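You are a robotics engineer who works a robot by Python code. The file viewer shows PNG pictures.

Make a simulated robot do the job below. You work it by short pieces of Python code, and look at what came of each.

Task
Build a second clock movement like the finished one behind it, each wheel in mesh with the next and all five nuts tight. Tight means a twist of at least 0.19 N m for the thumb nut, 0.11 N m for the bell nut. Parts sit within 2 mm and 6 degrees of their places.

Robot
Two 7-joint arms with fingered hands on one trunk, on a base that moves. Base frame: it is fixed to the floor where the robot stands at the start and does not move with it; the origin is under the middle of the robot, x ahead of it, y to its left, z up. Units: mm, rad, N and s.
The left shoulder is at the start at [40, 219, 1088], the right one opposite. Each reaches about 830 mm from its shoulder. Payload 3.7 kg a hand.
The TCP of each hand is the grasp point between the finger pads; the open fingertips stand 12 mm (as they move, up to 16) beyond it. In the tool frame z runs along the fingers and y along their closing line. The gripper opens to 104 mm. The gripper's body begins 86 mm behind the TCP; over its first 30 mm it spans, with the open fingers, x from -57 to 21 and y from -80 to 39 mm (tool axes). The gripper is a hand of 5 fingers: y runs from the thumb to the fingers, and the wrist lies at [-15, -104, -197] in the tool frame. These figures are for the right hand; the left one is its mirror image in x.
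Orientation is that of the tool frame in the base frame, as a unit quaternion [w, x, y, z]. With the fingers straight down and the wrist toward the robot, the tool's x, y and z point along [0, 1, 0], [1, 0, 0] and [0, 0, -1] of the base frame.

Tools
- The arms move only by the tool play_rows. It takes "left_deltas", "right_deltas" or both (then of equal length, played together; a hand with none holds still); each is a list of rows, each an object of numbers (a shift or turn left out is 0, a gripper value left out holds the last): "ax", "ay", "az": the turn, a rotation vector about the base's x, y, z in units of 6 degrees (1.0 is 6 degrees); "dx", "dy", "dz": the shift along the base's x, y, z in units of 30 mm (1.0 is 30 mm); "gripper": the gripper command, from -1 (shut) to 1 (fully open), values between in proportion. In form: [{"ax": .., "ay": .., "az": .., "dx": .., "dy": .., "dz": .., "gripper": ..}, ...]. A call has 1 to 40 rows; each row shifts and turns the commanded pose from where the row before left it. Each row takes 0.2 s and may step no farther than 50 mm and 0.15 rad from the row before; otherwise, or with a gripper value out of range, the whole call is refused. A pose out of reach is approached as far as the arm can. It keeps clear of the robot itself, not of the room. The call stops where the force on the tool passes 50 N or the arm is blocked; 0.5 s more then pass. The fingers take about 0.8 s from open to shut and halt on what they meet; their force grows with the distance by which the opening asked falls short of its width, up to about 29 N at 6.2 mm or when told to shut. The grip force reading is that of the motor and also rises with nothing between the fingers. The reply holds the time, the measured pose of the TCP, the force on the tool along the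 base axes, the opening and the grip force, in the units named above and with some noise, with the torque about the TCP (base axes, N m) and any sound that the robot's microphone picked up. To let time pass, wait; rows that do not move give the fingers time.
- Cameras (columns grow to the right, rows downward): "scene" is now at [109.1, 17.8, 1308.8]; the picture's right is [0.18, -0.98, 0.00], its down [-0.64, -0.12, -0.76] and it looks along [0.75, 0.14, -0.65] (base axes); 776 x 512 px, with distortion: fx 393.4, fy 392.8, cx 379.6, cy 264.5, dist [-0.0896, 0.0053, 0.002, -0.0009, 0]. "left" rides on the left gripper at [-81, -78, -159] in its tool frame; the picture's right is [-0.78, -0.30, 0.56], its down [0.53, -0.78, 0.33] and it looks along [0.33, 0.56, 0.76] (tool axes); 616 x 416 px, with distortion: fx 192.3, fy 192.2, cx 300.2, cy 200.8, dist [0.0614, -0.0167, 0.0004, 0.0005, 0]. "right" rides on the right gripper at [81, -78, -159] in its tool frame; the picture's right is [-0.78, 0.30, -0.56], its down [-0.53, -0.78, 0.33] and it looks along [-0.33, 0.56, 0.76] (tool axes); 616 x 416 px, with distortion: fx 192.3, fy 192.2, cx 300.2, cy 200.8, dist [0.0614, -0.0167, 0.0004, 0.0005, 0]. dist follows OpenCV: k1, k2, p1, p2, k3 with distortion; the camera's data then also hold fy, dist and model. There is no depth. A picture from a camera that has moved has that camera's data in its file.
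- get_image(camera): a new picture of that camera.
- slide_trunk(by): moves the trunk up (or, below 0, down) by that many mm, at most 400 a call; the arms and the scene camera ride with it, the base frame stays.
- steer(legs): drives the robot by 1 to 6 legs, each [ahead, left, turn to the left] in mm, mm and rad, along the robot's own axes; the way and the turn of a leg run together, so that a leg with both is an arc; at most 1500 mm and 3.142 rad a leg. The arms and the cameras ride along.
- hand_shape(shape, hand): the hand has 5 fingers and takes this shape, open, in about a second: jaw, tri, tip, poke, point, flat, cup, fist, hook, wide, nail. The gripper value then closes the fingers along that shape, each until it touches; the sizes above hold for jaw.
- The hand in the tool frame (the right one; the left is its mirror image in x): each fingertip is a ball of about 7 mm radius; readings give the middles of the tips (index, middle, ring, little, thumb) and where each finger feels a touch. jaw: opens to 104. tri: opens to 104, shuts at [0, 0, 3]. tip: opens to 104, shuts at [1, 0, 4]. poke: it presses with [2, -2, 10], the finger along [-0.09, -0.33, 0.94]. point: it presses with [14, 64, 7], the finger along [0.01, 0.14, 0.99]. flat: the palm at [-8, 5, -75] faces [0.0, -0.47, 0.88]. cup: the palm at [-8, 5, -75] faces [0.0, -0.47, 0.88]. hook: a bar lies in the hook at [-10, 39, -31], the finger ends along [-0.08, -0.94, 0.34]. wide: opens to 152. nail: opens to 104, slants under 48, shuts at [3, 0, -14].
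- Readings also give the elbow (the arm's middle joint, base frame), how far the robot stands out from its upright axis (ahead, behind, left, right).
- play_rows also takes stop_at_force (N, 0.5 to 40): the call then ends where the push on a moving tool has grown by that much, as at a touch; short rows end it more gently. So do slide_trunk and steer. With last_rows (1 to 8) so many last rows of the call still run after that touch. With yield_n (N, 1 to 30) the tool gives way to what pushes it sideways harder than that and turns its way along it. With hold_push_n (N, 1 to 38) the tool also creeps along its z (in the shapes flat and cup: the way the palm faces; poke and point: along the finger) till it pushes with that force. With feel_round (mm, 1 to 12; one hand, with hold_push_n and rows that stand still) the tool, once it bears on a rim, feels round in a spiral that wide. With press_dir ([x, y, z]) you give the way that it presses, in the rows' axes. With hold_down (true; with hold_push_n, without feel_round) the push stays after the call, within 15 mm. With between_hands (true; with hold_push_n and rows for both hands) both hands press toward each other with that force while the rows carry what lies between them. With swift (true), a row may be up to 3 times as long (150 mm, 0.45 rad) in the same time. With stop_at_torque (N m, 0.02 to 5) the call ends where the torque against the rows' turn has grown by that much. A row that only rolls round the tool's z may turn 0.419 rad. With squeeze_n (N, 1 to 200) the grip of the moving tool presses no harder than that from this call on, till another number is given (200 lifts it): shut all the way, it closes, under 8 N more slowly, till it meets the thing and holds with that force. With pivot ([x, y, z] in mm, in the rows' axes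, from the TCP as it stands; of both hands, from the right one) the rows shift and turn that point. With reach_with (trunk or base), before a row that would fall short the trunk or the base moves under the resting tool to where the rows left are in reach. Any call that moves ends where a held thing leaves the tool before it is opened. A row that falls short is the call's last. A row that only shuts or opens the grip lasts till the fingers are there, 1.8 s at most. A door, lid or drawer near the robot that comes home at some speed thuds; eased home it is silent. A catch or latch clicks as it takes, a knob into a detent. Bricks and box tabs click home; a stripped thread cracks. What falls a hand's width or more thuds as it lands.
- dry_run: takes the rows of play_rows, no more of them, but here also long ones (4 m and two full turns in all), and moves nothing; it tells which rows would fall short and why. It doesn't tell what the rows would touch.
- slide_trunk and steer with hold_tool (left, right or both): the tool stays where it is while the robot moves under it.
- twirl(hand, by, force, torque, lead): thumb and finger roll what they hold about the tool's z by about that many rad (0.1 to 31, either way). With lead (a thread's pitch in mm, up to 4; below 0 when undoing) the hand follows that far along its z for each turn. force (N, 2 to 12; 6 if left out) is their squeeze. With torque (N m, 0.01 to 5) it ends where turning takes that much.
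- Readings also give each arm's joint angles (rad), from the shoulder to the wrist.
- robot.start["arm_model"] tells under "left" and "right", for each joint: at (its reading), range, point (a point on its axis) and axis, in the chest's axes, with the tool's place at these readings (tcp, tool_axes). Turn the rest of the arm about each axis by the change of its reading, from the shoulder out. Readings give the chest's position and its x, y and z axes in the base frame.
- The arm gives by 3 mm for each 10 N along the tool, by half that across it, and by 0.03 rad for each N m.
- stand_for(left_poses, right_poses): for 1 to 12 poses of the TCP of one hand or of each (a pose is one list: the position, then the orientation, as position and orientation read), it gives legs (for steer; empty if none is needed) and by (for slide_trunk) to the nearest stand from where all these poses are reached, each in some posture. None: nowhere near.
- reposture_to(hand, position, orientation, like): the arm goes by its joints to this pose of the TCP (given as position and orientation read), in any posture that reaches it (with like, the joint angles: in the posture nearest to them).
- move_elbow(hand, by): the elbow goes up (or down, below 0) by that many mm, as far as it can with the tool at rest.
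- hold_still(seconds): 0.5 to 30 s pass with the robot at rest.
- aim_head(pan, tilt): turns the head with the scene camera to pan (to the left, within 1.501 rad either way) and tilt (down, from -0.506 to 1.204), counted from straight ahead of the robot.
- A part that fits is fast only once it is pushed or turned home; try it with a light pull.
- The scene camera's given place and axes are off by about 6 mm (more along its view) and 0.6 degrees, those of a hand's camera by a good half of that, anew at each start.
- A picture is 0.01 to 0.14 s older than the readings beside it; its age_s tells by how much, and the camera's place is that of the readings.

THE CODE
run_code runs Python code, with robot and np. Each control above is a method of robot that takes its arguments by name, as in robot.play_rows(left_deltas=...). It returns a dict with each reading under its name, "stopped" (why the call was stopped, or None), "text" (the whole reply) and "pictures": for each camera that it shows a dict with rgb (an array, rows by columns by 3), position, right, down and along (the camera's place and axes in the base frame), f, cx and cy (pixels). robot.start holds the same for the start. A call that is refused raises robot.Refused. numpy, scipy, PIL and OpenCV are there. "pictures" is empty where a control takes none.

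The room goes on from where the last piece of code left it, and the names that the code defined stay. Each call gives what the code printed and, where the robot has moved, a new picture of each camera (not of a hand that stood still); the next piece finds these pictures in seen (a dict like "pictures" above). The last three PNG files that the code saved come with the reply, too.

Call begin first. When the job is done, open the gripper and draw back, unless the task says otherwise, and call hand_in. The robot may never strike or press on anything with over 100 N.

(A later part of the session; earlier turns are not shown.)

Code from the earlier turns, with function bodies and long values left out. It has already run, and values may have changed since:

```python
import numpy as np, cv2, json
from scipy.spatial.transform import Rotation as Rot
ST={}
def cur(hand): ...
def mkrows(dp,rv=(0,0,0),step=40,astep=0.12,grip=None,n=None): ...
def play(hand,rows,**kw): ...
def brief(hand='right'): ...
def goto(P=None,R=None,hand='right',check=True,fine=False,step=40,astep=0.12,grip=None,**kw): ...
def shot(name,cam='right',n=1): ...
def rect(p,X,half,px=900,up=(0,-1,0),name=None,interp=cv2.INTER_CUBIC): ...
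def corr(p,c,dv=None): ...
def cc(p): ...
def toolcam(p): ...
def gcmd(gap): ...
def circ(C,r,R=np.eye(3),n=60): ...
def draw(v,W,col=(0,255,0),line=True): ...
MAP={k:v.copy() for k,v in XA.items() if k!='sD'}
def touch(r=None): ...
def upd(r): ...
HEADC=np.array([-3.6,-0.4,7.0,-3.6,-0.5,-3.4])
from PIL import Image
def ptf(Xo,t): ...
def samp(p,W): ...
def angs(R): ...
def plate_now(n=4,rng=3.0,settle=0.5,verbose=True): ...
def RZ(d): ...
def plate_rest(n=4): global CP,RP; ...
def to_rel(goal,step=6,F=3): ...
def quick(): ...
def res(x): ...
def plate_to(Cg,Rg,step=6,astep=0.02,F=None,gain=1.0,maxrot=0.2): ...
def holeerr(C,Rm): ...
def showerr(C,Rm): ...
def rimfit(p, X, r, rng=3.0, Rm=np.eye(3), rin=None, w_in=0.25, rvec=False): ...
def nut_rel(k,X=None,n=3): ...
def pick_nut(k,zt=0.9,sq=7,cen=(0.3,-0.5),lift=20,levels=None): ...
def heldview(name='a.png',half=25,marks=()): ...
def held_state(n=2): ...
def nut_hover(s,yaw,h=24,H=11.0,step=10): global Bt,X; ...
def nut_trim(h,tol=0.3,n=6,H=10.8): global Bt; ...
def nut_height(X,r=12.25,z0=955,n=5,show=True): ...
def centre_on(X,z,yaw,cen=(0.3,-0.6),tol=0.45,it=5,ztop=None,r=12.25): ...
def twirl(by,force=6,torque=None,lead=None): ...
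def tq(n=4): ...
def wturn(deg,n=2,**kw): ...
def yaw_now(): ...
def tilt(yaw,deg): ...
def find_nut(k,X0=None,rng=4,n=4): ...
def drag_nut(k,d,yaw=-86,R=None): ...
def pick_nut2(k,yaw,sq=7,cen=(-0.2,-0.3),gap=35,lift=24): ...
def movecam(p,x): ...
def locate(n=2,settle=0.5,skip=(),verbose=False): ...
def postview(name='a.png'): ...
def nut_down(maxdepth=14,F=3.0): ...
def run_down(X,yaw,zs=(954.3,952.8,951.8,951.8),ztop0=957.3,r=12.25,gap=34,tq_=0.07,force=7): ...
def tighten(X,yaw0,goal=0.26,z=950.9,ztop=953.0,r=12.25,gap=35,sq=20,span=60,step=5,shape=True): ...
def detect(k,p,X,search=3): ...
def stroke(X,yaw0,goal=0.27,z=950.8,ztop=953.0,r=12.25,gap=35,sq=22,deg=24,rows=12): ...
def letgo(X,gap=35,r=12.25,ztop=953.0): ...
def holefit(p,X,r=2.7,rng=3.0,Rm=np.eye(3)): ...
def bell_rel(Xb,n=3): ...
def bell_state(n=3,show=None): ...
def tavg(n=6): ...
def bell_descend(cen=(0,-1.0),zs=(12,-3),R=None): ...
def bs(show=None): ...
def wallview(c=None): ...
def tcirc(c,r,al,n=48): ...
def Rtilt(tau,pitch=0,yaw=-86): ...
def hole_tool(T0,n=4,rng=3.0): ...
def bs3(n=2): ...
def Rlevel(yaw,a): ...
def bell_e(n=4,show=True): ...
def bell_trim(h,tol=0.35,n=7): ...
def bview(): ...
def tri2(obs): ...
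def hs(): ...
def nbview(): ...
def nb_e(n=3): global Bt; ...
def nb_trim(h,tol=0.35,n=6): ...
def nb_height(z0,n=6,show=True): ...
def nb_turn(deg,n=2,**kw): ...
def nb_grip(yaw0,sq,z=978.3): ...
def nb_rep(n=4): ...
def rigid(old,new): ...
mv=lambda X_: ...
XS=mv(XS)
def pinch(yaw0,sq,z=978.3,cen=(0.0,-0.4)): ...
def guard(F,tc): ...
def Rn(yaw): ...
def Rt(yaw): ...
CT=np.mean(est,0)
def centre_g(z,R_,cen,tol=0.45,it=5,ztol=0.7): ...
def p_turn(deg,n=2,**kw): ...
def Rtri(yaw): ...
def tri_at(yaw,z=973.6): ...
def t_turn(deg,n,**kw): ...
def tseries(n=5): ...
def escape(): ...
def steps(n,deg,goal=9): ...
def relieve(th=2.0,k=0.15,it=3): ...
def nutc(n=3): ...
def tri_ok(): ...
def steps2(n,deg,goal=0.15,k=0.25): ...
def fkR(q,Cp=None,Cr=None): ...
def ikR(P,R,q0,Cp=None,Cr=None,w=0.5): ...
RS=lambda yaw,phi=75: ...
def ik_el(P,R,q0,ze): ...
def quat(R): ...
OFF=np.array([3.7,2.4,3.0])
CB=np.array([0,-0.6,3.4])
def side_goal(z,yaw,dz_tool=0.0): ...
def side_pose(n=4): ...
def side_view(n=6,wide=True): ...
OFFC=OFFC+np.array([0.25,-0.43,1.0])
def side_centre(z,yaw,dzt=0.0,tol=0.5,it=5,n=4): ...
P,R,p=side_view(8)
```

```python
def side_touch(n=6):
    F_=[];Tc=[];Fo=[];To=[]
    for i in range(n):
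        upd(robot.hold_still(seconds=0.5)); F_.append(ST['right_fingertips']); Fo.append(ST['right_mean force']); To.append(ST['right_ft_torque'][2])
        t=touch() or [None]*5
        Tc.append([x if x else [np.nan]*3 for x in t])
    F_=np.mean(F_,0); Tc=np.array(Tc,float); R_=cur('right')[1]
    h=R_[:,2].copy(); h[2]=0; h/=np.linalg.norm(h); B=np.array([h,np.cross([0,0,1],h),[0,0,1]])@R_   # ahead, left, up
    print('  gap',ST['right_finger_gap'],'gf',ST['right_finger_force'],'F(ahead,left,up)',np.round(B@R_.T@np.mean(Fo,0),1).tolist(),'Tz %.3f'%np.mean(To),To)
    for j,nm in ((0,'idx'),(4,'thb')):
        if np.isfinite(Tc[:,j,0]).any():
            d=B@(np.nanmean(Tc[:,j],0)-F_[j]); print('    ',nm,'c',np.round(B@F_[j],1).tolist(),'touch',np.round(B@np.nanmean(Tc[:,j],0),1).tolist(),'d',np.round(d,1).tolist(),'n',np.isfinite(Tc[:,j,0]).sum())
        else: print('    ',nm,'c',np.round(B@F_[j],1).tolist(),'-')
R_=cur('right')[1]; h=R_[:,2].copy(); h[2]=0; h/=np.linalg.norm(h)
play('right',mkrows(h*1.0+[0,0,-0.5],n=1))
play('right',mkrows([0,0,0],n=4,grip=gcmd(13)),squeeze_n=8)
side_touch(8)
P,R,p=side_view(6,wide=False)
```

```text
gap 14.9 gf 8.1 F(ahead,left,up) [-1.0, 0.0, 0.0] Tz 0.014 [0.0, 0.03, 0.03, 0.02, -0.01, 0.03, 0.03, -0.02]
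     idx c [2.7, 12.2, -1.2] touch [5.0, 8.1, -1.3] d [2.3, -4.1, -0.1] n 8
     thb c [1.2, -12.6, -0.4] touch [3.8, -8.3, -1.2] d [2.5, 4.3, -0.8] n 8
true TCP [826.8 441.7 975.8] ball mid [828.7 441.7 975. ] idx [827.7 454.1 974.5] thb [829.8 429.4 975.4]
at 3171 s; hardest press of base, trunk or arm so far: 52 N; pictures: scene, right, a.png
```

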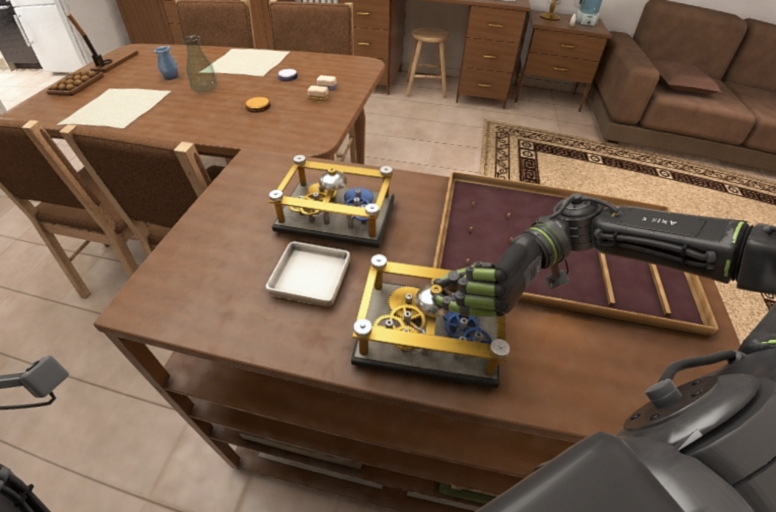

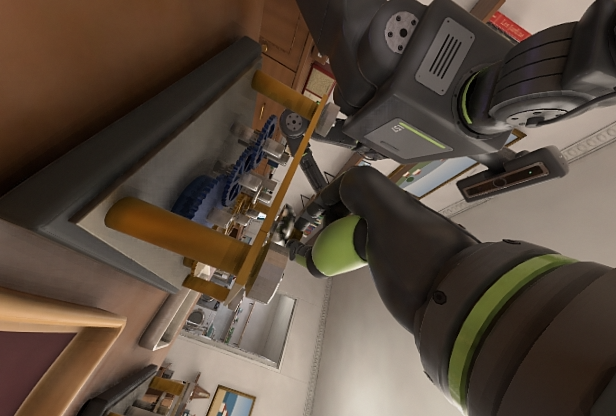

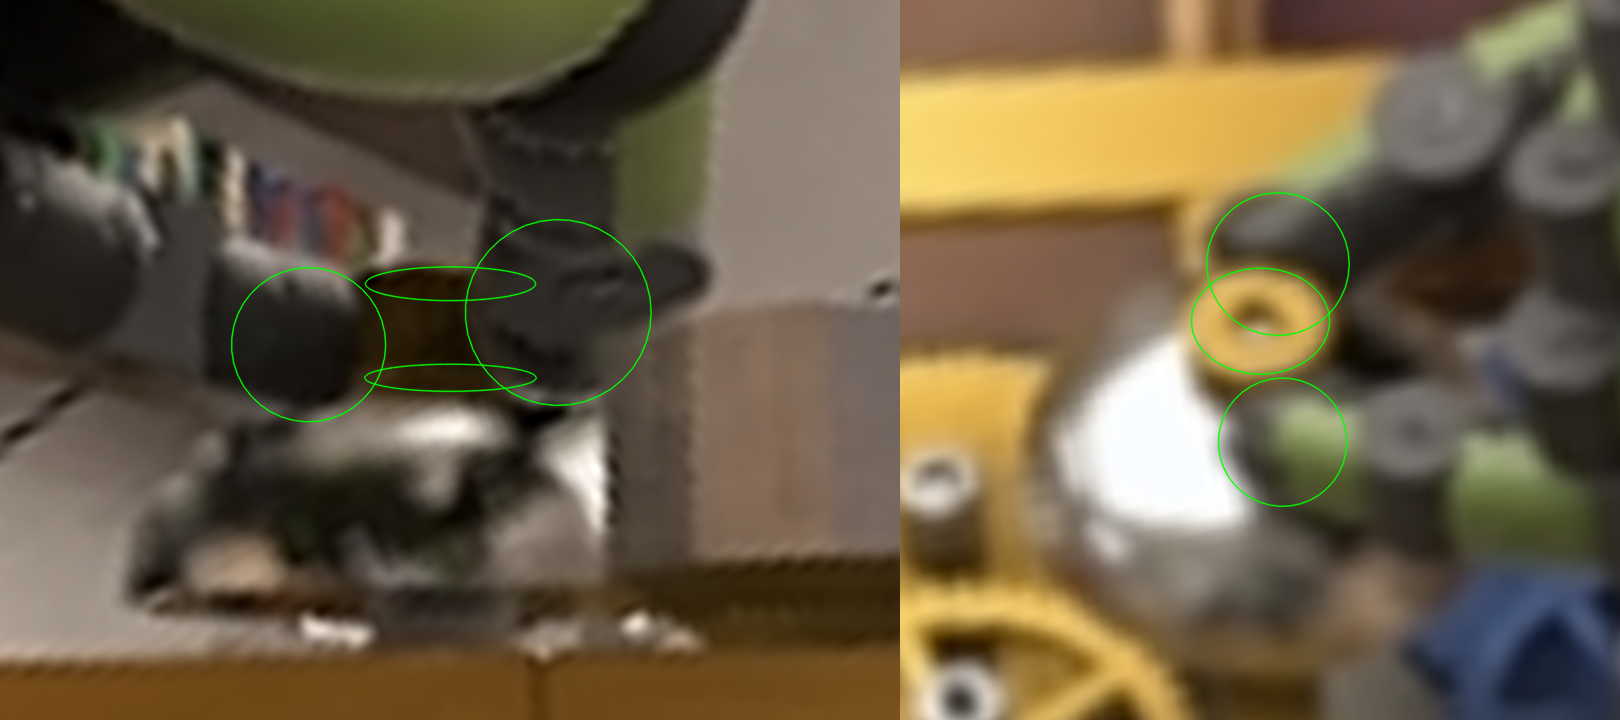

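```python
play('right',mkrows([0,0,0],n=3,grip=gcmd(22)))
print(side_centre(974.7,98,dzt=1.8,tol=0.45))
play('right',mkrows([0,0,0],n=4,grip=gcmd(13)),squeeze_n=8)
side_touch(8)
P,R,p=side_view(6,wide=False)
```

```text
centre [2.21, -0.12, -0.05] [-0.1, -0.3, -0.0]
   centre [-0.16, 1.83, 0.55] [-0.1, -0.3, -0.0]
   centre [-1.06, -0.58, -0.31] [-0.0, -0.2, -0.0]
   centre [-0.89, -0.54, -0.1] [-0.0, -0.2, -0.0]
   centre [-0.02, -0.21, 0.54] [-0.1, -0.3, 0.1]
False
  gap 12.9 gf 2.1 F(ahead,left,up) [-0.8, 1.1, 0.2] Tz 0.005 [-0.03, 0.01, 0.0, 0.02, 0.01, 0.03, -0.02, 0.02]
     idx c [3.6, 12.3, -1.9] touch [5.1, 7.3, -1.6] d [1.5, -5.0, 0.4] n 8
     thb c [2.6, -14.6, -0.9] touch [3.7, -7.8, -0.9] d [1.1, 6.9, -0.0] n 8
true TCP [829.1 441.4 975.7] ball mid [832.8 440.3 974.5] idx [831.1 454.  974.2] thb [834.5 426.5 974.8]
at 3181 s; hardest press of base, trunk or arm so far: 52 N; pictures: scene, a.png
```

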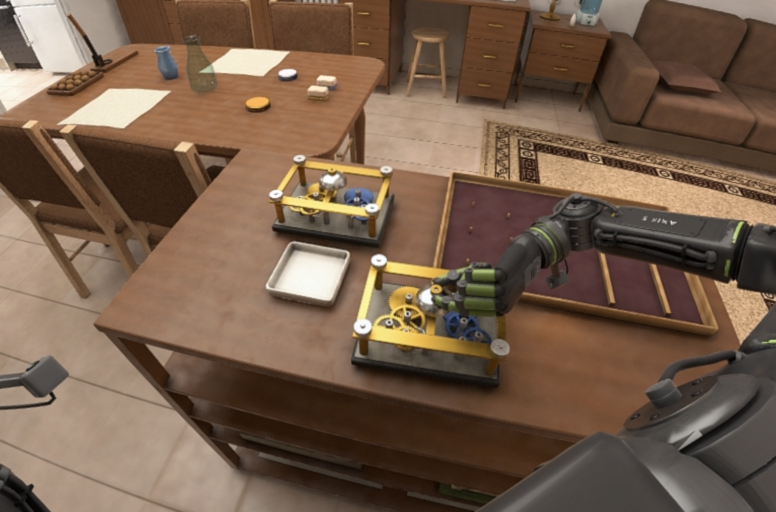

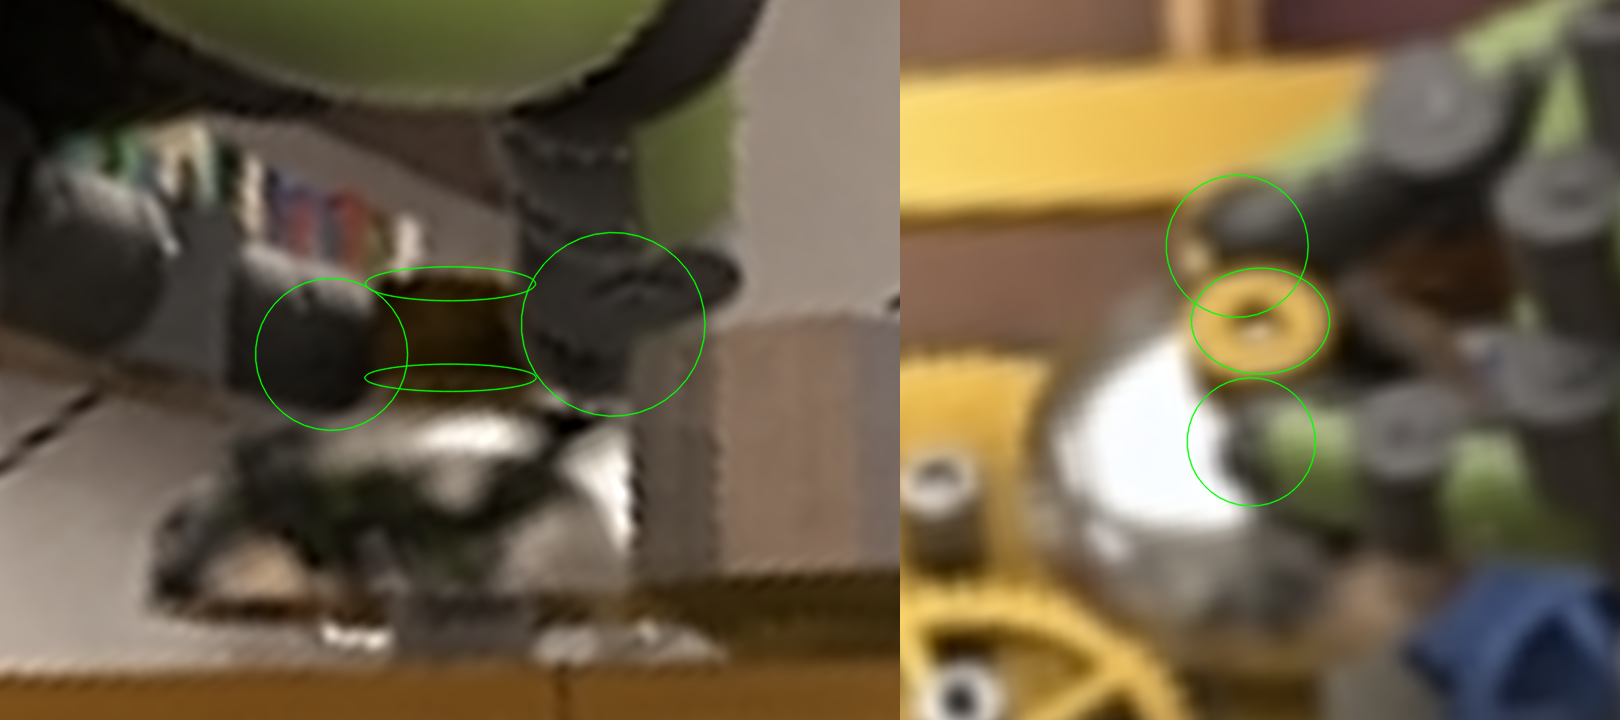

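```python
play('right',mkrows([0,0,0],n=3,grip=gcmd(22)))
print(side_centre(974.7,98,dzt=4.3,tol=0.55))
play('right',mkrows([0,0,0],n=4,grip=gcmd(12)),squeeze_n=10)
side_touch(8)
P,R,p=side_view(6,wide=False)
```

```text
centre [2.35, 0.43, 0.02] [0.0, -0.3, 0.0]
   centre [1.75, 0.29, 0.33] [-0.1, -0.3, 0.0]
   centre [-0.1, -1.1, 0.29] [-0.0, -0.2, -0.0]
   centre [0.7, 1.27, 0.14] [-0.2, -0.3, 0.0]
   centre [-0.96, -1.3, -0.68] [-0.2, -0.1, -0.0]
False
  gap 14.1 gf 10.0 F(ahead,left,up) [0.4, -0.1, -0.1] Tz -0.005 [-0.02, -0.04, 0.01, 0.02, 0.02, 0.0, -0.01, -0.02]
     idx c [3.1, 11.9, -1.7] touch [2.6, 7.9, -1.7] d [-0.5, -4.0, 0.0] n 8
     thb c [1.9, -13.4, -1.2] touch [3.0, -8.0, -0.7] d [1.2, 5.4, 0.5] n 8
true TCP [832.  443.1 976.8] ball mid [834.5 442.7 975.4] idx [833.4 455.3 975.1] thb [835.7 430.1 975.7]
at 3192 s; hardest press of base, trunk or arm so far: 52 N; pictures: scene, right, a.png
```

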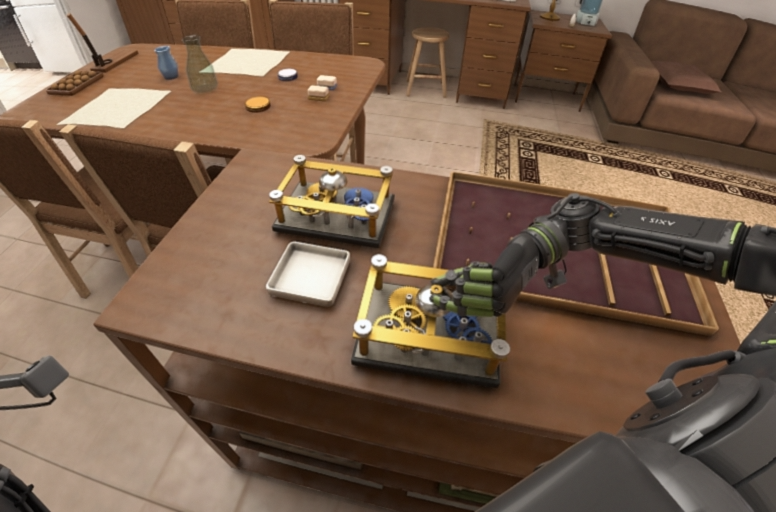

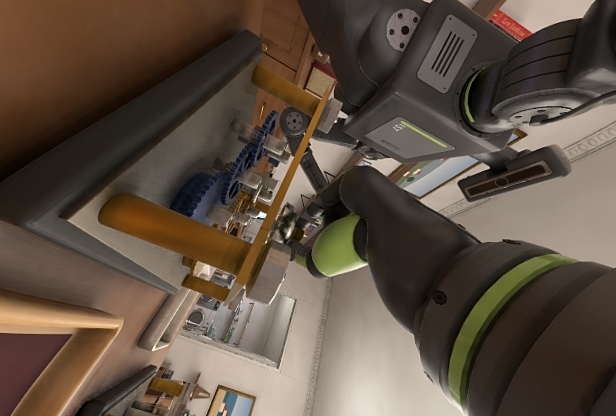

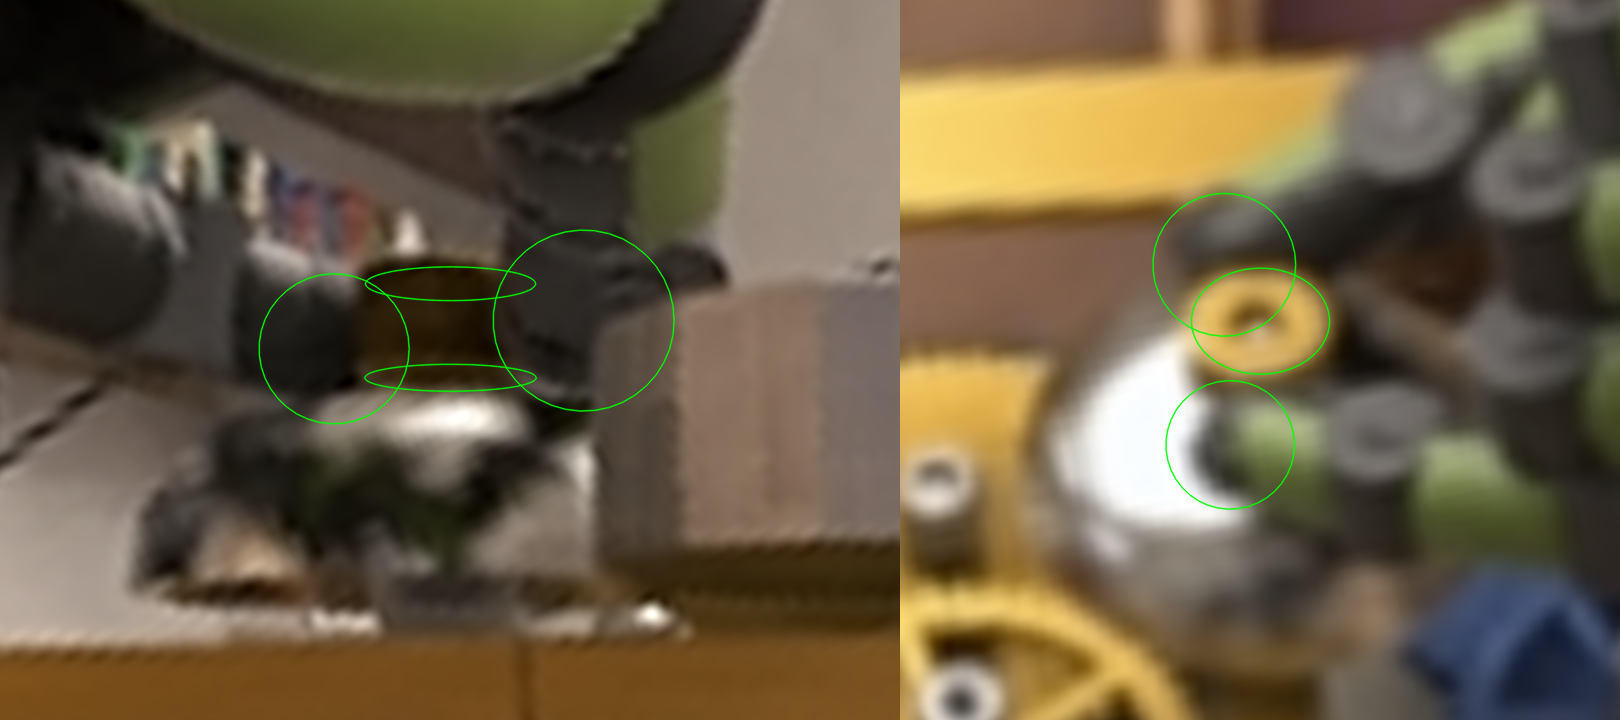

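```python
def side_ok():
    ft=ST['right_fingertips']; F=np.array(ST['right_ft_force'])
    return ft[0][1]-ft[4][1]>17 and np.linalg.norm(F)<14
for g,sq in ((9.5,16),(7.5,22),(5.5,28)):
    play('right',mkrows([0,0,0],n=3,grip=gcmd(g)),squeeze_n=sq)
    print('cmd',g,sq); side_touch(4)
    if not side_ok(): break
P,R,p=side_view(4,wide=False)
```

```text
cmd 9.5 16
  gap 13.2 gf 16.2 F(ahead,left,up) [1.0, -1.2, 2.5] Tz -0.010 [0.02, -0.02, -0.01, -0.03]
     idx c [3.3, 12.1, -3.8] touch [2.8, 8.1, -4.4] d [-0.5, -4.0, -0.5] n 4
     thb c [0.8, -12.6, -1.5] touch [2.8, -7.6, -1.8] d [2.0, 4.9, -0.3] n 4
cmd 7.5 22
  gap 11.1 gf 16.4 F(ahead,left,up) [0.5, -1.2, 1.0] Tz -0.022 [-0.03, -0.01, -0.05, 0.0]
     idx c [2.8, 12.4, -2.4] touch [2.8, 8.1, -2.3] d [0.1, -4.3, 0.0] n 4
     thb c [1.7, -12.8, -1.3] touch [3.0, -8.1, -1.3] d [1.2, 4.7, 0.0] n 4
cmd 5.5 28
  gap 9.7 gf 19.5 F(ahead,left,up) [-0.4, -1.0, 0.4] Tz -0.003 [-0.02, 0.03, -0.02, 0.0]
     idx c [3.2, 11.9, -2.7] touch [3.3, 8.4, -2.9] d [0.0, -3.5, -0.2] n 4
     thb c [2.7, -12.8, -1.8] touch [2.3, -8.0, -2.1] d [-0.4, 4.8, -0.3] n 4
true TCP [831.8 443.2 976.7] ball mid [835.1 442.9 975.1] idx [834.2 454.8 975.5] thb [835.9 430.9 974.6]
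at 3200 s; hardest press of base, trunk or arm so far: 52 N; pictures: scene, right, a.png
```

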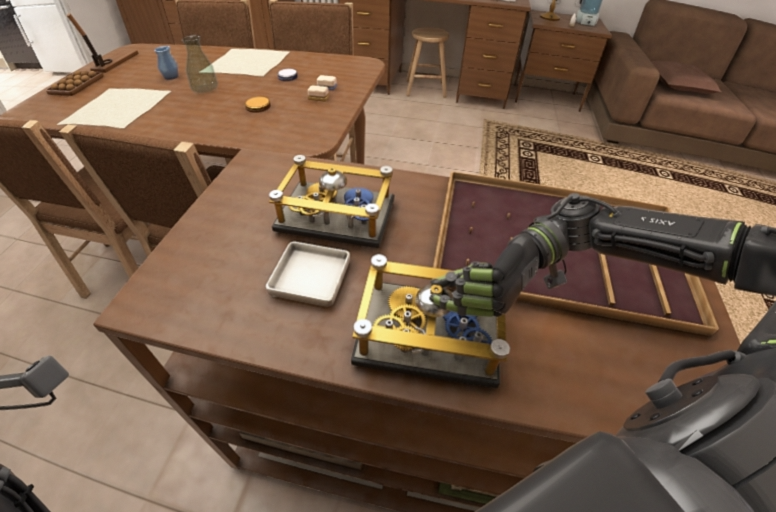

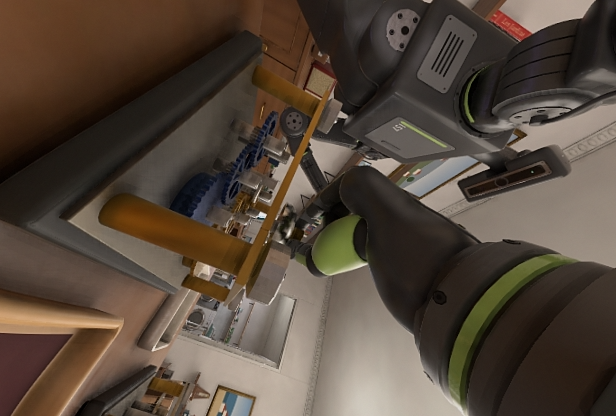

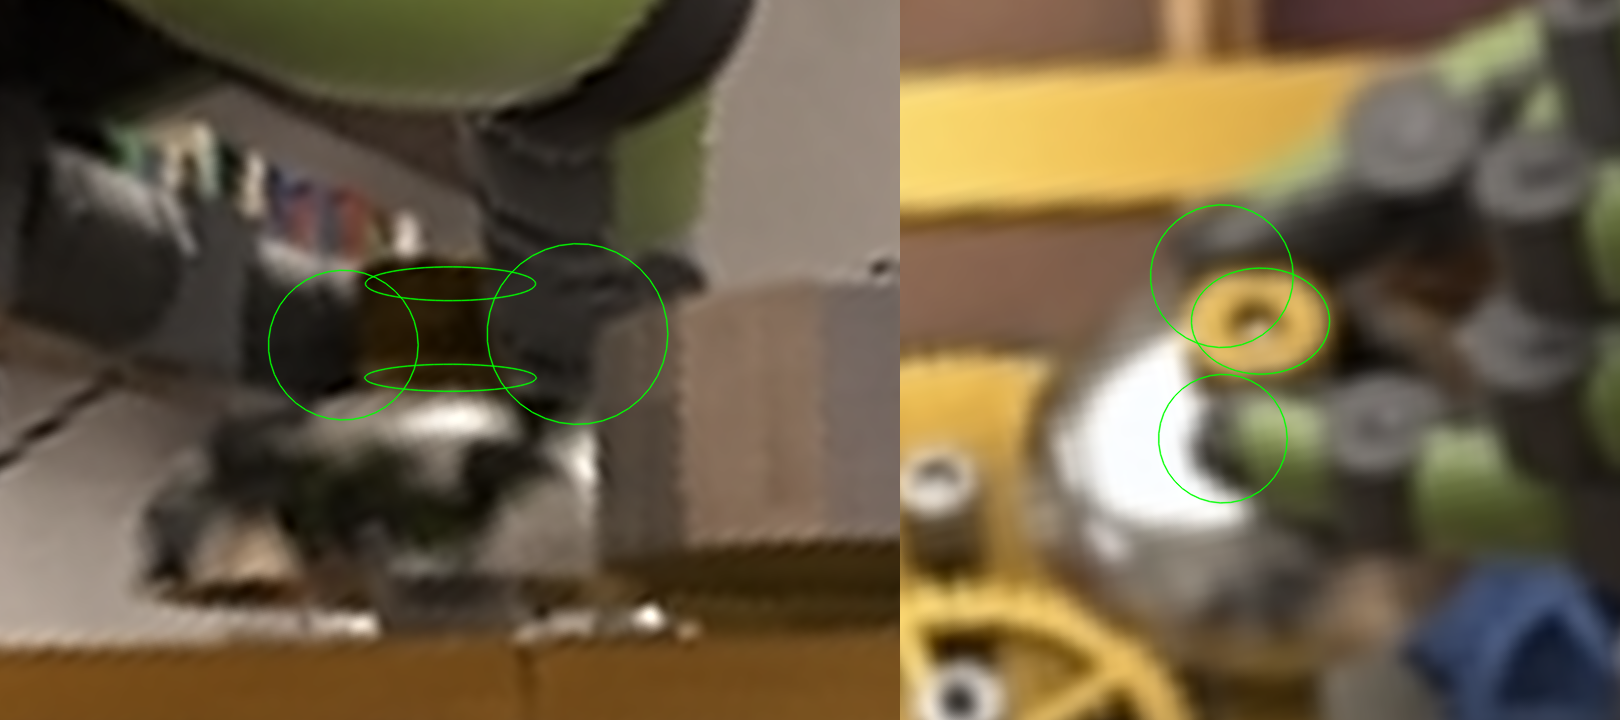

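```python
play('right',mkrows([0,0,0],n=3,grip=gcmd(3.0)),squeeze_n=29)
side_touch(4)
def Bmat():
    R_=cur('right')[1]; h=R_[:,2].copy(); h[2]=0; h/=np.linalg.norm(h); return np.array([h,np.cross([0,0,1],h),[0,0,1]])
def side_steps(n,deg,goal=0.15,pv=(2.8,0.1,0)):
    Ts=[]
    for i in range(n):
        Bw=Bmat(); piv=Bw.T@np.array(pv)
        play('right',mkrows([0,0,0],[0,0,np.radians(-deg)],n=1),pivot=[float(x) for x in piv])
        Bw=Bmat(); B=Bw@cur('right')[1]; ft=np.array(ST['right_fingertips']); t=touch() or [None]*5
        F=np.array(ST['right_ft_force']); Tn=ST['right_ft_torque'][2]-np.cross(piv,F)[2]/1000; Ts.append(Tn)
        print('  yaw %.1f T %.2f (%.3f)'%(yaw_now(),ST['right_ft_torque'][2],Tn),'F',(Bw@F).round(1).tolist(),'gap',ST['right_finger_gap'],'gf',ST['right_finger_force'],[(B@ft[j]).round(1).tolist() for j in (0,4)],[(B@t[j]).round(1).tolist() if t[j] else None for j in (0,4)],[l for l in ST['text'].split('\n') if 'heard' in l] or '')
        if not side_ok() or ST['stopped']: return Ts,False
        if len(Ts)>=2 and np.mean(Ts[-2:])>goal: break
    return Ts,True
if side_ok():
    Ts,ok=side_steps(6,3)
    print(ok,ST['right_elbow']); side_touch(4)
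P,R,p=side_view(4,wide=False)
```

```text
gap 8.7 gf 26.1 F(ahead,left,up) [-0.1, -0.6, -0.2] Tz 0.028 [0.05, 0.02, 0.02, 0.02]
     idx c [4.0, 11.2, -1.2] touch [3.8, 7.9, -2.2] d [-0.2, -3.3, -1.0] n 4
     thb c [2.4, -12.8, -2.1] touch [2.5, -8.1, -2.0] d [0.0, 4.7, 0.2] n 4
  yaw 95.1 T -0.01 (-0.005) F [-0.8, -1.7, 0.0] gap 8.6 gf 26.1 [[4.0, 11.2, -1.2], [2.4, -12.8, -2.1]] [[3.2, 7.3, -2.3], [3.8, -7.6, -1.7]] 
  yaw 92.2 T 0.10 (0.100) F [-1.4, -0.2, 0.1] gap 8.6 gf 25.4 [[4.0, 11.2, -1.1], [3.4, -12.5, -0.3]] [[3.8, 6.3, -1.7], [2.3, -7.7, 0.4]] 
  yaw 89.2 T 0.08 (0.078) F [-0.4, 0.6, -0.2] gap 8.6 gf 25.4 [[4.0, 11.2, -1.1], [3.4, -12.5, -0.4]] [[3.8, 6.7, -2.3], [1.5, -7.8, -0.6]] 
  yaw 86.2 T 0.13 (0.128) F [-1.2, 0.7, -1.7] gap 8.6 gf 25.8 [[4.0, 11.2, -1.1], [3.4, -12.5, -0.4]] [[2.9, 8.0, -2.2], [2.1, -7.3, -0.8]] 
  yaw 83.3 T 0.06 (0.063) F [2.2, -0.9, 0.0] gap 8.6 gf 25.9 [[4.0, 11.2, -1.2], [3.4, -12.5, -0.4]] [[2.2, 8.0, -1.0], [2.3, -8.7, -0.9]] 
  yaw 80.3 T 0.12 (0.122) F [2.8, -0.6, -0.4] gap 8.6 gf 25.5 [[4.0, 11.2, -1.1], [3.4, -12.5, -0.4]] [[3.0, 7.3, -2.2], [1.9, -8.3, -0.6]] 
True [410.8, 477.7, 1220.5]
  gap 8.6 gf 25.6 F(ahead,left,up) [3.3, 0.2, -0.4] Tz 0.060 [0.05, 0.08, 0.08, 0.03]
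     idx c [4.1, 11.2, -1.1] touch [2.5, 7.9, -1.6] d [-1.5, -3.3, -0.5] n 4
     thb c [3.4, -12.5, -0.4] touch [1.9, -8.3, -0.4] d [-1.5, 4.2, -0.0] n 4
true TCP [833.5 443.3 973.4] ball mid [837.1 442.  972.7] idx [839.3 453.7 972.3] thb [834.8 430.4 973. ]
at 3209 s; hardest press of base, trunk or arm so far: 52 N; pictures: scene, right, a.png
```

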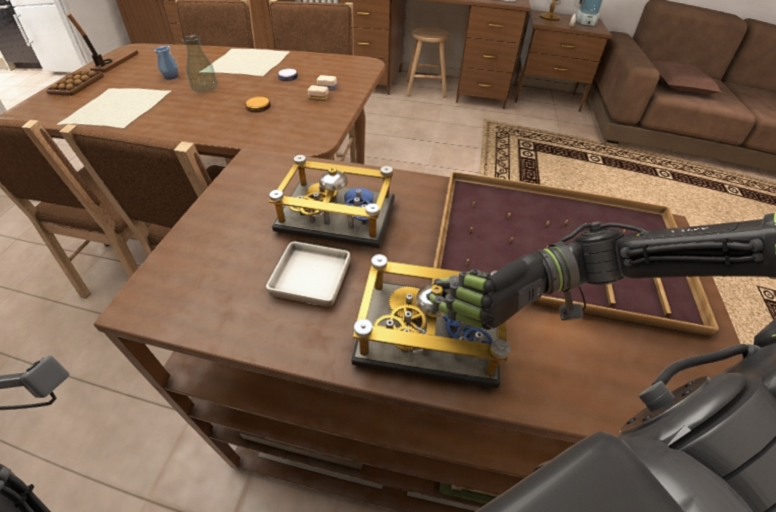

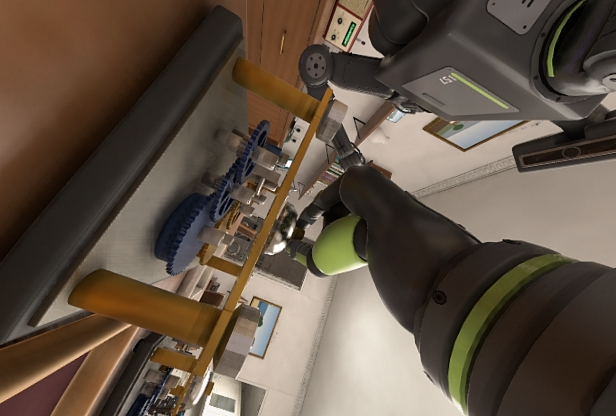

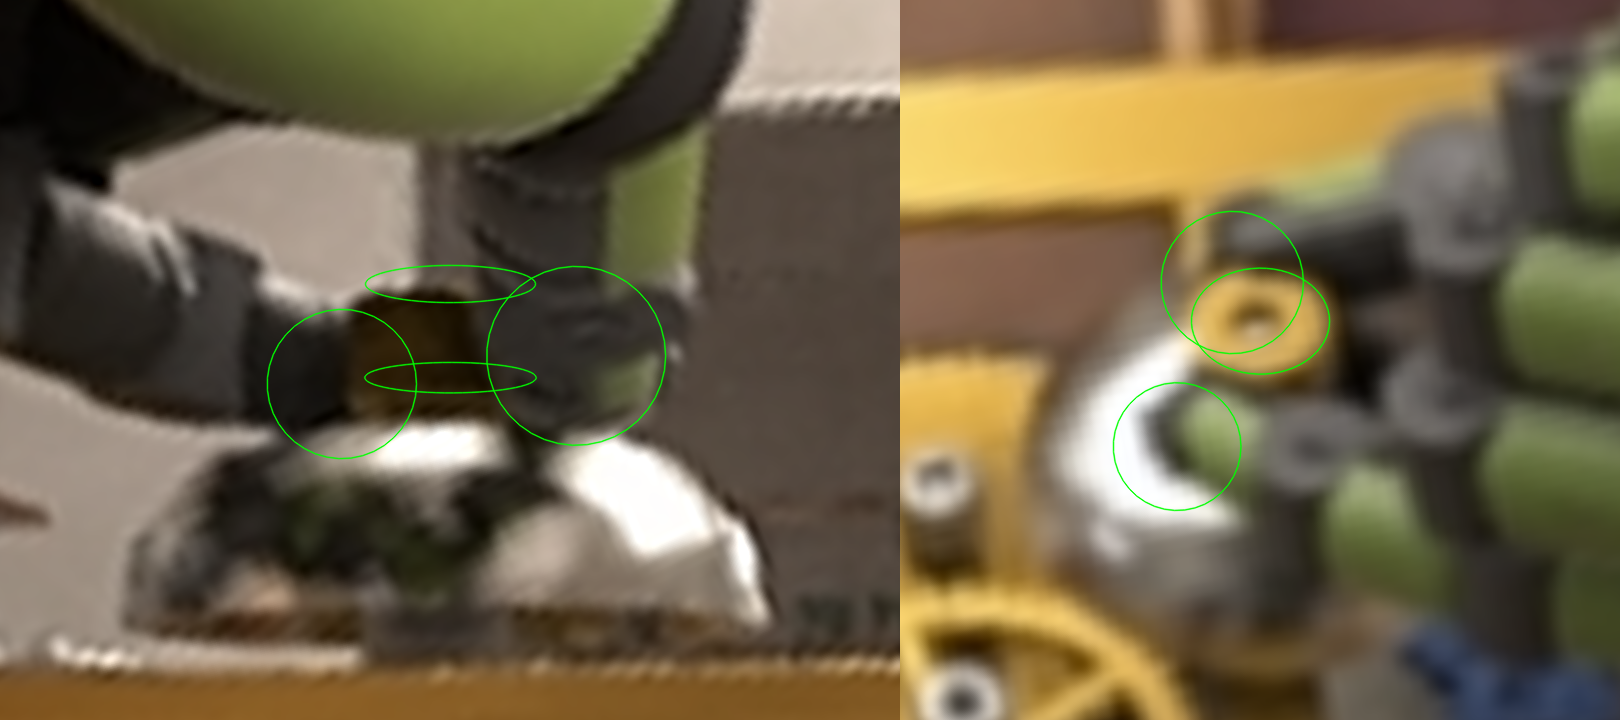

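```python
def side_stroke(deg,n,stop=None,pv=(2.3,-0.1,0),sh=(0,0,0)):
    Bw=Bmat(); piv=Bw.T@np.array(pv); kw={} if stop is None else dict(stop_at_torque=stop)
    y0=yaw_now(); T0_=ST['right_ft_torque'][2]
    play('right',mkrows(Bw.T@np.array(sh,float),[0,0,np.radians(-deg)],n=n),pivot=[float(x) for x in piv],**kw)
    Bw=Bmat(); B=Bw@cur('right')[1]; ft=np.array(ST['right_fingertips']); t=touch() or [None]*5
    print('  yaw %.1f -> %.1f T0 %.2f T %.2f'%(y0,yaw_now(),T0_,ST['right_ft_torque'][2]),'F',(Bw@np.array(ST['right_ft_force'])).round(1).tolist(),'gap',ST['right_finger_gap'],'gf',ST['right_finger_force'],[(B@ft[j]).round(1).tolist() for j in (0,4)],[(B@t[j]).round(1).tolist() if t[j] else None for j in (0,4)],[l for l in ST['text'].split('\n') if 'heard' in l] or '','\n   stop:',ST['stopped'])
side_touch(3)
side_stroke(16,4,stop=0.10,sh=(-0.8,0,0.8))
side_touch(6); print(ST['right_elbow'],ST['right_joint angles'])
P,R,p=side_view(4,wide=False)
```

```text
gap 8.6 gf 25.5 F(ahead,left,up) [3.2, 0.3, 0.1] Tz 0.060 [0.06, 0.06, 0.06]
     idx c [4.1, 11.2, -1.1] touch [2.8, 7.2, -1.6] d [-1.2, -4.0, -0.5] n 3
     thb c [3.4, -12.5, -0.4] touch [1.4, -8.3, -0.8] d [-2.0, 4.2, -0.4] n 3
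  yaw 80.4 -> 64.4 T0 0.06 T 0.13 F [2.0, 2.7, -2.1] gap 8.6 gf 25.8 [[4.0, 11.2, -1.2], [1.9, -12.9, -1.7]] [[4.1, 8.2, -2.5], [3.1, -7.6, -1.9]]  
   stop: None
  gap 8.3 gf 25.5 F(ahead,left,up) [2.5, 2.9, -2.9] Tz 0.112 [0.11, 0.13, 0.07, 0.15, 0.09, 0.12]
     idx c [4.0, 11.2, -1.2] touch [3.3, 7.8, -2.0] d [-0.7, -3.4, -0.8] n 6
     thb c [2.7, -13.2, -0.6] touch [3.1, -8.0, -1.1] d [0.4, 5.3, -0.5] n 6
[403.8, 491.7, 1248.3] [0.258, 1.803, -1.063, 2.178, 0.571, 0.679, -0.929]
true TCP [832.7 442.4 975.9] ball mid [835.3 440.  975.1] idx [841.1 450.8 974.7] thb [829.5 429.2 975.5]
at 3214 s; hardest press of base, trunk or arm so far: 52 N; pictures: scene, right, a.png
```

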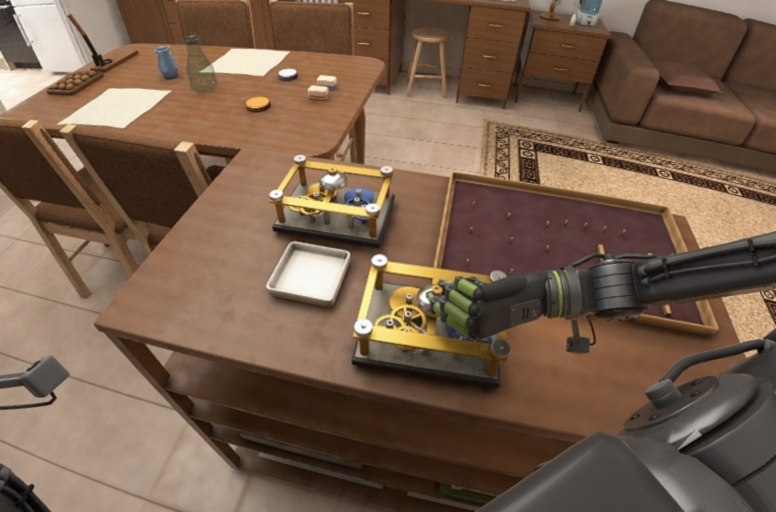

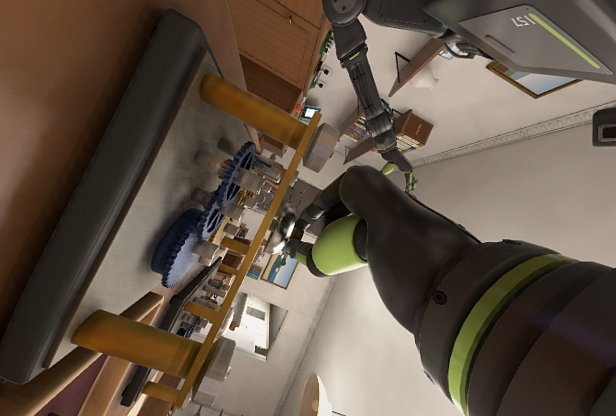

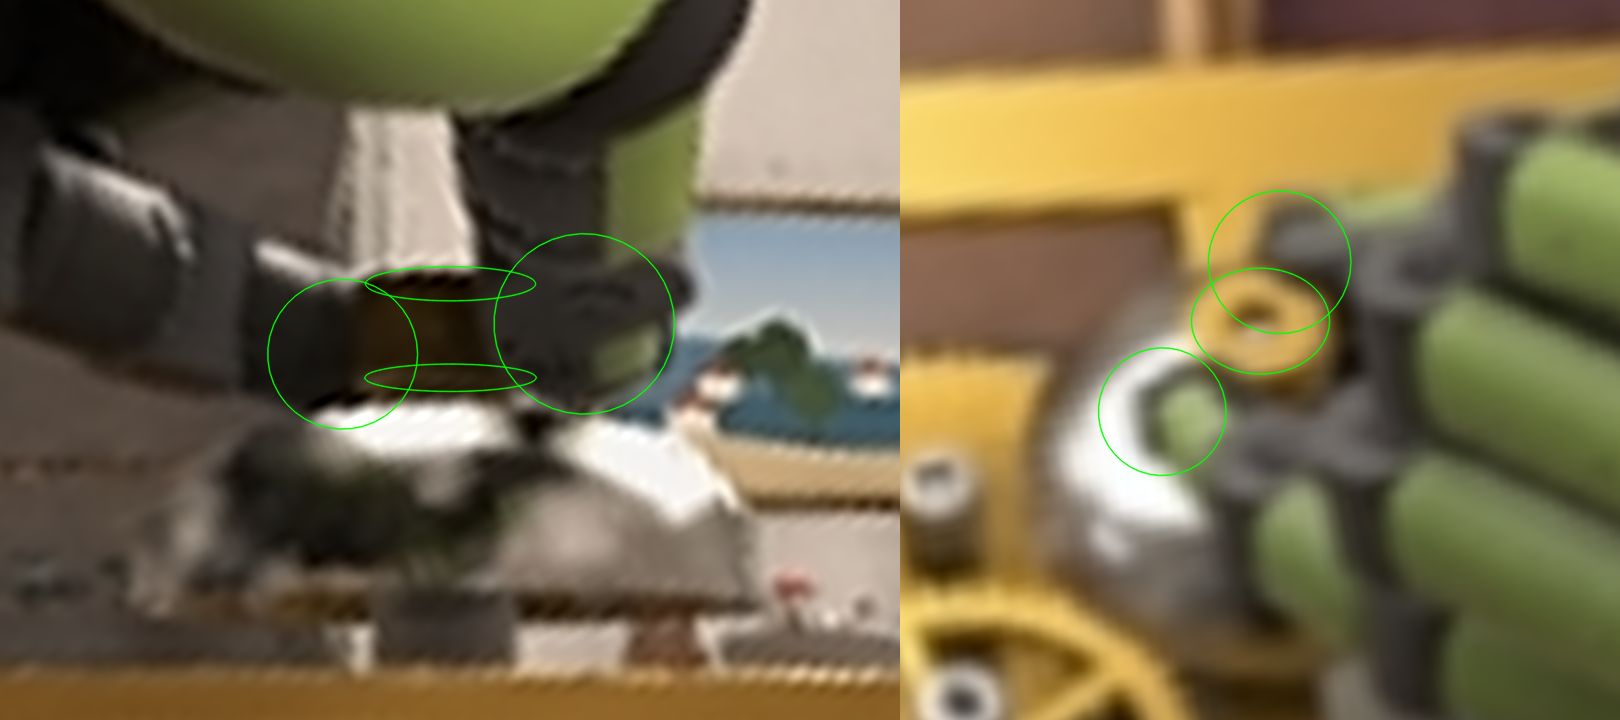

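```python
def side_centre(z,yaw,dzt=3.8,dl=1.1,tol=0.7,it=5,n=4):
    R_=RS(yaw); h=R_[:,2].copy(); h[2]=0; h/=np.linalg.norm(h); l=np.cross([0,0,1],h)
    for i in range(it):
        P,R,p=side_pose(n)
        e=np.r_[XS[:2],z]+h*dzt+l*dl-(P+R@CB); rv=Rot.from_matrix(R_@R.T).as_rotvec()
        print('   centre',e.round(2).tolist(),np.degrees(rv).round(1).tolist())
        assert np.linalg.norm(e[:2])<8
        if np.abs(e).max()<tol and np.linalg.norm(rv)<0.015: return True
        play('right',mkrows(e*(1 if np.linalg.norm(e)>3 else 0.65),rv if np.linalg.norm(rv)>0.012 else (0,0,0),step=4,astep=0.04),stop_at_force=3)
        if ST['stopped']: print(brief(),touch()); return False
    return False
def side_regrip(yaw):
    play('right',mkrows([0,0,0],n=4,grip=gcmd(26)))
    print(brief(),touch())
    piv=Bmat().T@np.array([2.8,0,0])
    while yaw-yaw_now()>1.5:
        piv=Bmat().T@np.array([2.8,0,0])
        play('right',mkrows([0,0,0],[0,0,np.radians(min(20,yaw-yaw_now()))],astep=0.05),pivot=[float(x) for x in piv],stop_at_force=4)
        print('  ',round(yaw_now(),1),ST['right_elbow'],ST['stopped'],touch())
        assert not ST['stopped'] and ST['right_elbow'][2]>1030
    return side_centre(975.0,yaw)
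print(side_regrip(104))
print('zero:'); side_touch(6)
play('right',mkrows([0,0,0],n=4,grip=gcmd(12)),squeeze_n=10)
side_touch(5)
```

```text
t=3216.5 right p=[826.3 440.4 973.1] yaw=64.1 z=(0.868,-0.422,-0.264) F=[0.5, -0.1, -0.2] T=[-0.01, -0.02, 0.0] gap=27.2 gf=0.1 stop=None None
   84.1 [413.8, 474.9, 1209.7] None None
   104.1 [436.5, 461.1, 1134.3] None None
   centre [1.17, 2.5, -0.91] [-0.1, -0.4, -0.0]
   centre [0.04, 0.2, -0.43] [-0.1, -0.3, 0.1]
True
zero:
  gap 27.2 gf 0.0 F(ahead,left,up) [0.1, -0.0, -0.2] Tz 0.008 [0.01, 0.04, 0.02, -0.01, 0.0, -0.01]
     idx c [3.5, 19.1, -0.9] -
     thb c [3.3, -22.2, -1.0] -
  gap 16.3 gf 9.8 F(ahead,left,up) [0.5, -0.8, 0.0] Tz -0.004 [-0.01, -0.01, -0.02, 0.02, 0.0]
     idx c [2.3, 11.5, -1.1] touch [3.8, 6.8, -1.8] d [1.5, -4.7, -0.7] n 5
     thb c [2.4, -15.3, -1.2] touch [2.7, -8.9, -0.8] d [0.4, 6.4, 0.4] n 5
at 3228 s; hardest press of base, trunk or arm so far: 52 N; pictures: scene, right
```

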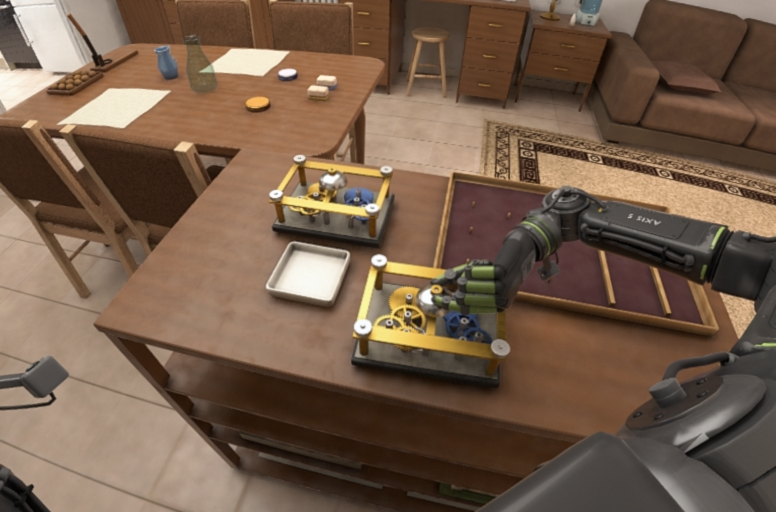

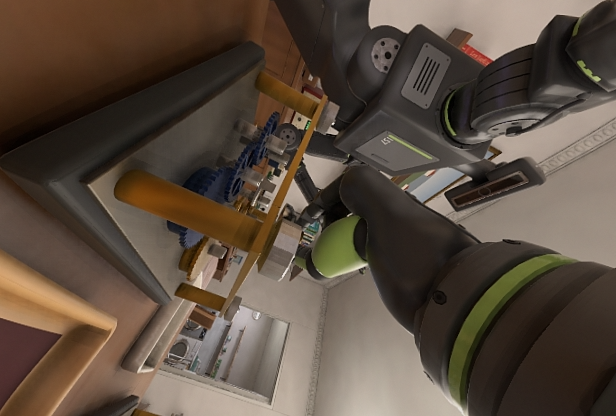

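```python
play('right',mkrows(Bmat().T@np.array([0.8,0,0]),n=1))
for g,sq in ((7.5,22),(4.8,28),(1.8,29)):
    play('right',mkrows([0,0,0],n=3,grip=gcmd(g)),squeeze_n=sq)
    print('cmd',g,sq); side_touch(2)
    if not side_ok(): break
if side_ok():
    side_stroke(18,4,stop=0.17,pv=(3.0,-0.6,0)); side_touch(6)
P,R,p=side_view(4,wide=False)
```

```text
cmd 7.5 22
  gap 13.7 gf 21.8 F(ahead,left,up) [-1.7, -0.5, -0.0] Tz 0.040 [0.03, 0.05]
     idx c [2.4, 9.8, -1.8] touch [2.5, 6.5, -2.4] d [0.0, -3.3, -0.6] n 2
     thb c [1.7, -13.2, -1.3] touch [1.5, -8.7, -1.1] d [-0.2, 4.5, 0.1] n 2
cmd 4.8 28
  gap 12.5 gf 28.0 F(ahead,left,up) [-2.7, -1.4, -0.3] Tz 0.020 [0.01, 0.03]
     idx c [2.9, 11.3, -2.6] touch [2.7, 7.5, -1.6] d [-0.3, -3.9, 0.9] n 2
     thb c [1.7, -14.4, -1.3] touch [2.3, -9.2, -1.5] d [0.6, 5.2, -0.2] n 2
cmd 1.8 29
  gap 12.5 gf 29.2 F(ahead,left,up) [-2.7, -1.3, 0.0] Tz -0.040 [0.0, -0.08]
     idx c [2.9, 11.3, -2.6] touch [2.7, 7.0, -2.0] d [-0.3, -4.4, 0.6] n 2
     thb c [1.7, -14.4, -1.3] touch [2.5, -9.2, -1.5] d [0.8, 5.2, -0.2] n 2
  yaw 103.8 -> 86.1 T0 -0.08 T 0.08 F [-1.4, -1.7, 0.0] gap 11.9 gf 28.9 [[3.3, 9.3, -1.5], [1.6, -13.1, -2.6]] [[2.3, 5.8, -2.1], [1.7, -9.7, -1.9]]  
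   stop: None
  gap 11.5 gf 28.9 F(ahead,left,up) [-0.8, -2.6, 0.2] Tz 0.095 [0.11, 0.1, 0.08, 0.07, 0.11, 0.1]
     idx c [2.8, 10.0, -1.8] touch [2.7, 6.3, -1.8] d [-0.2, -3.6, -0.0] n 6
     thb c [1.6, -13.1, -2.6] touch [1.8, -9.7, -1.5] d [0.2, 3.4, 1.1] n 6
true TCP [833.4 443.9 975.3] ball mid [835.4 442.4 973. ] idx [836.7 454.  973.4] thb [834.1 430.7 972.7]
at 3238 s; hardest press of base, trunk or arm so far: 52 N; pictures: scene, right, a.png
```

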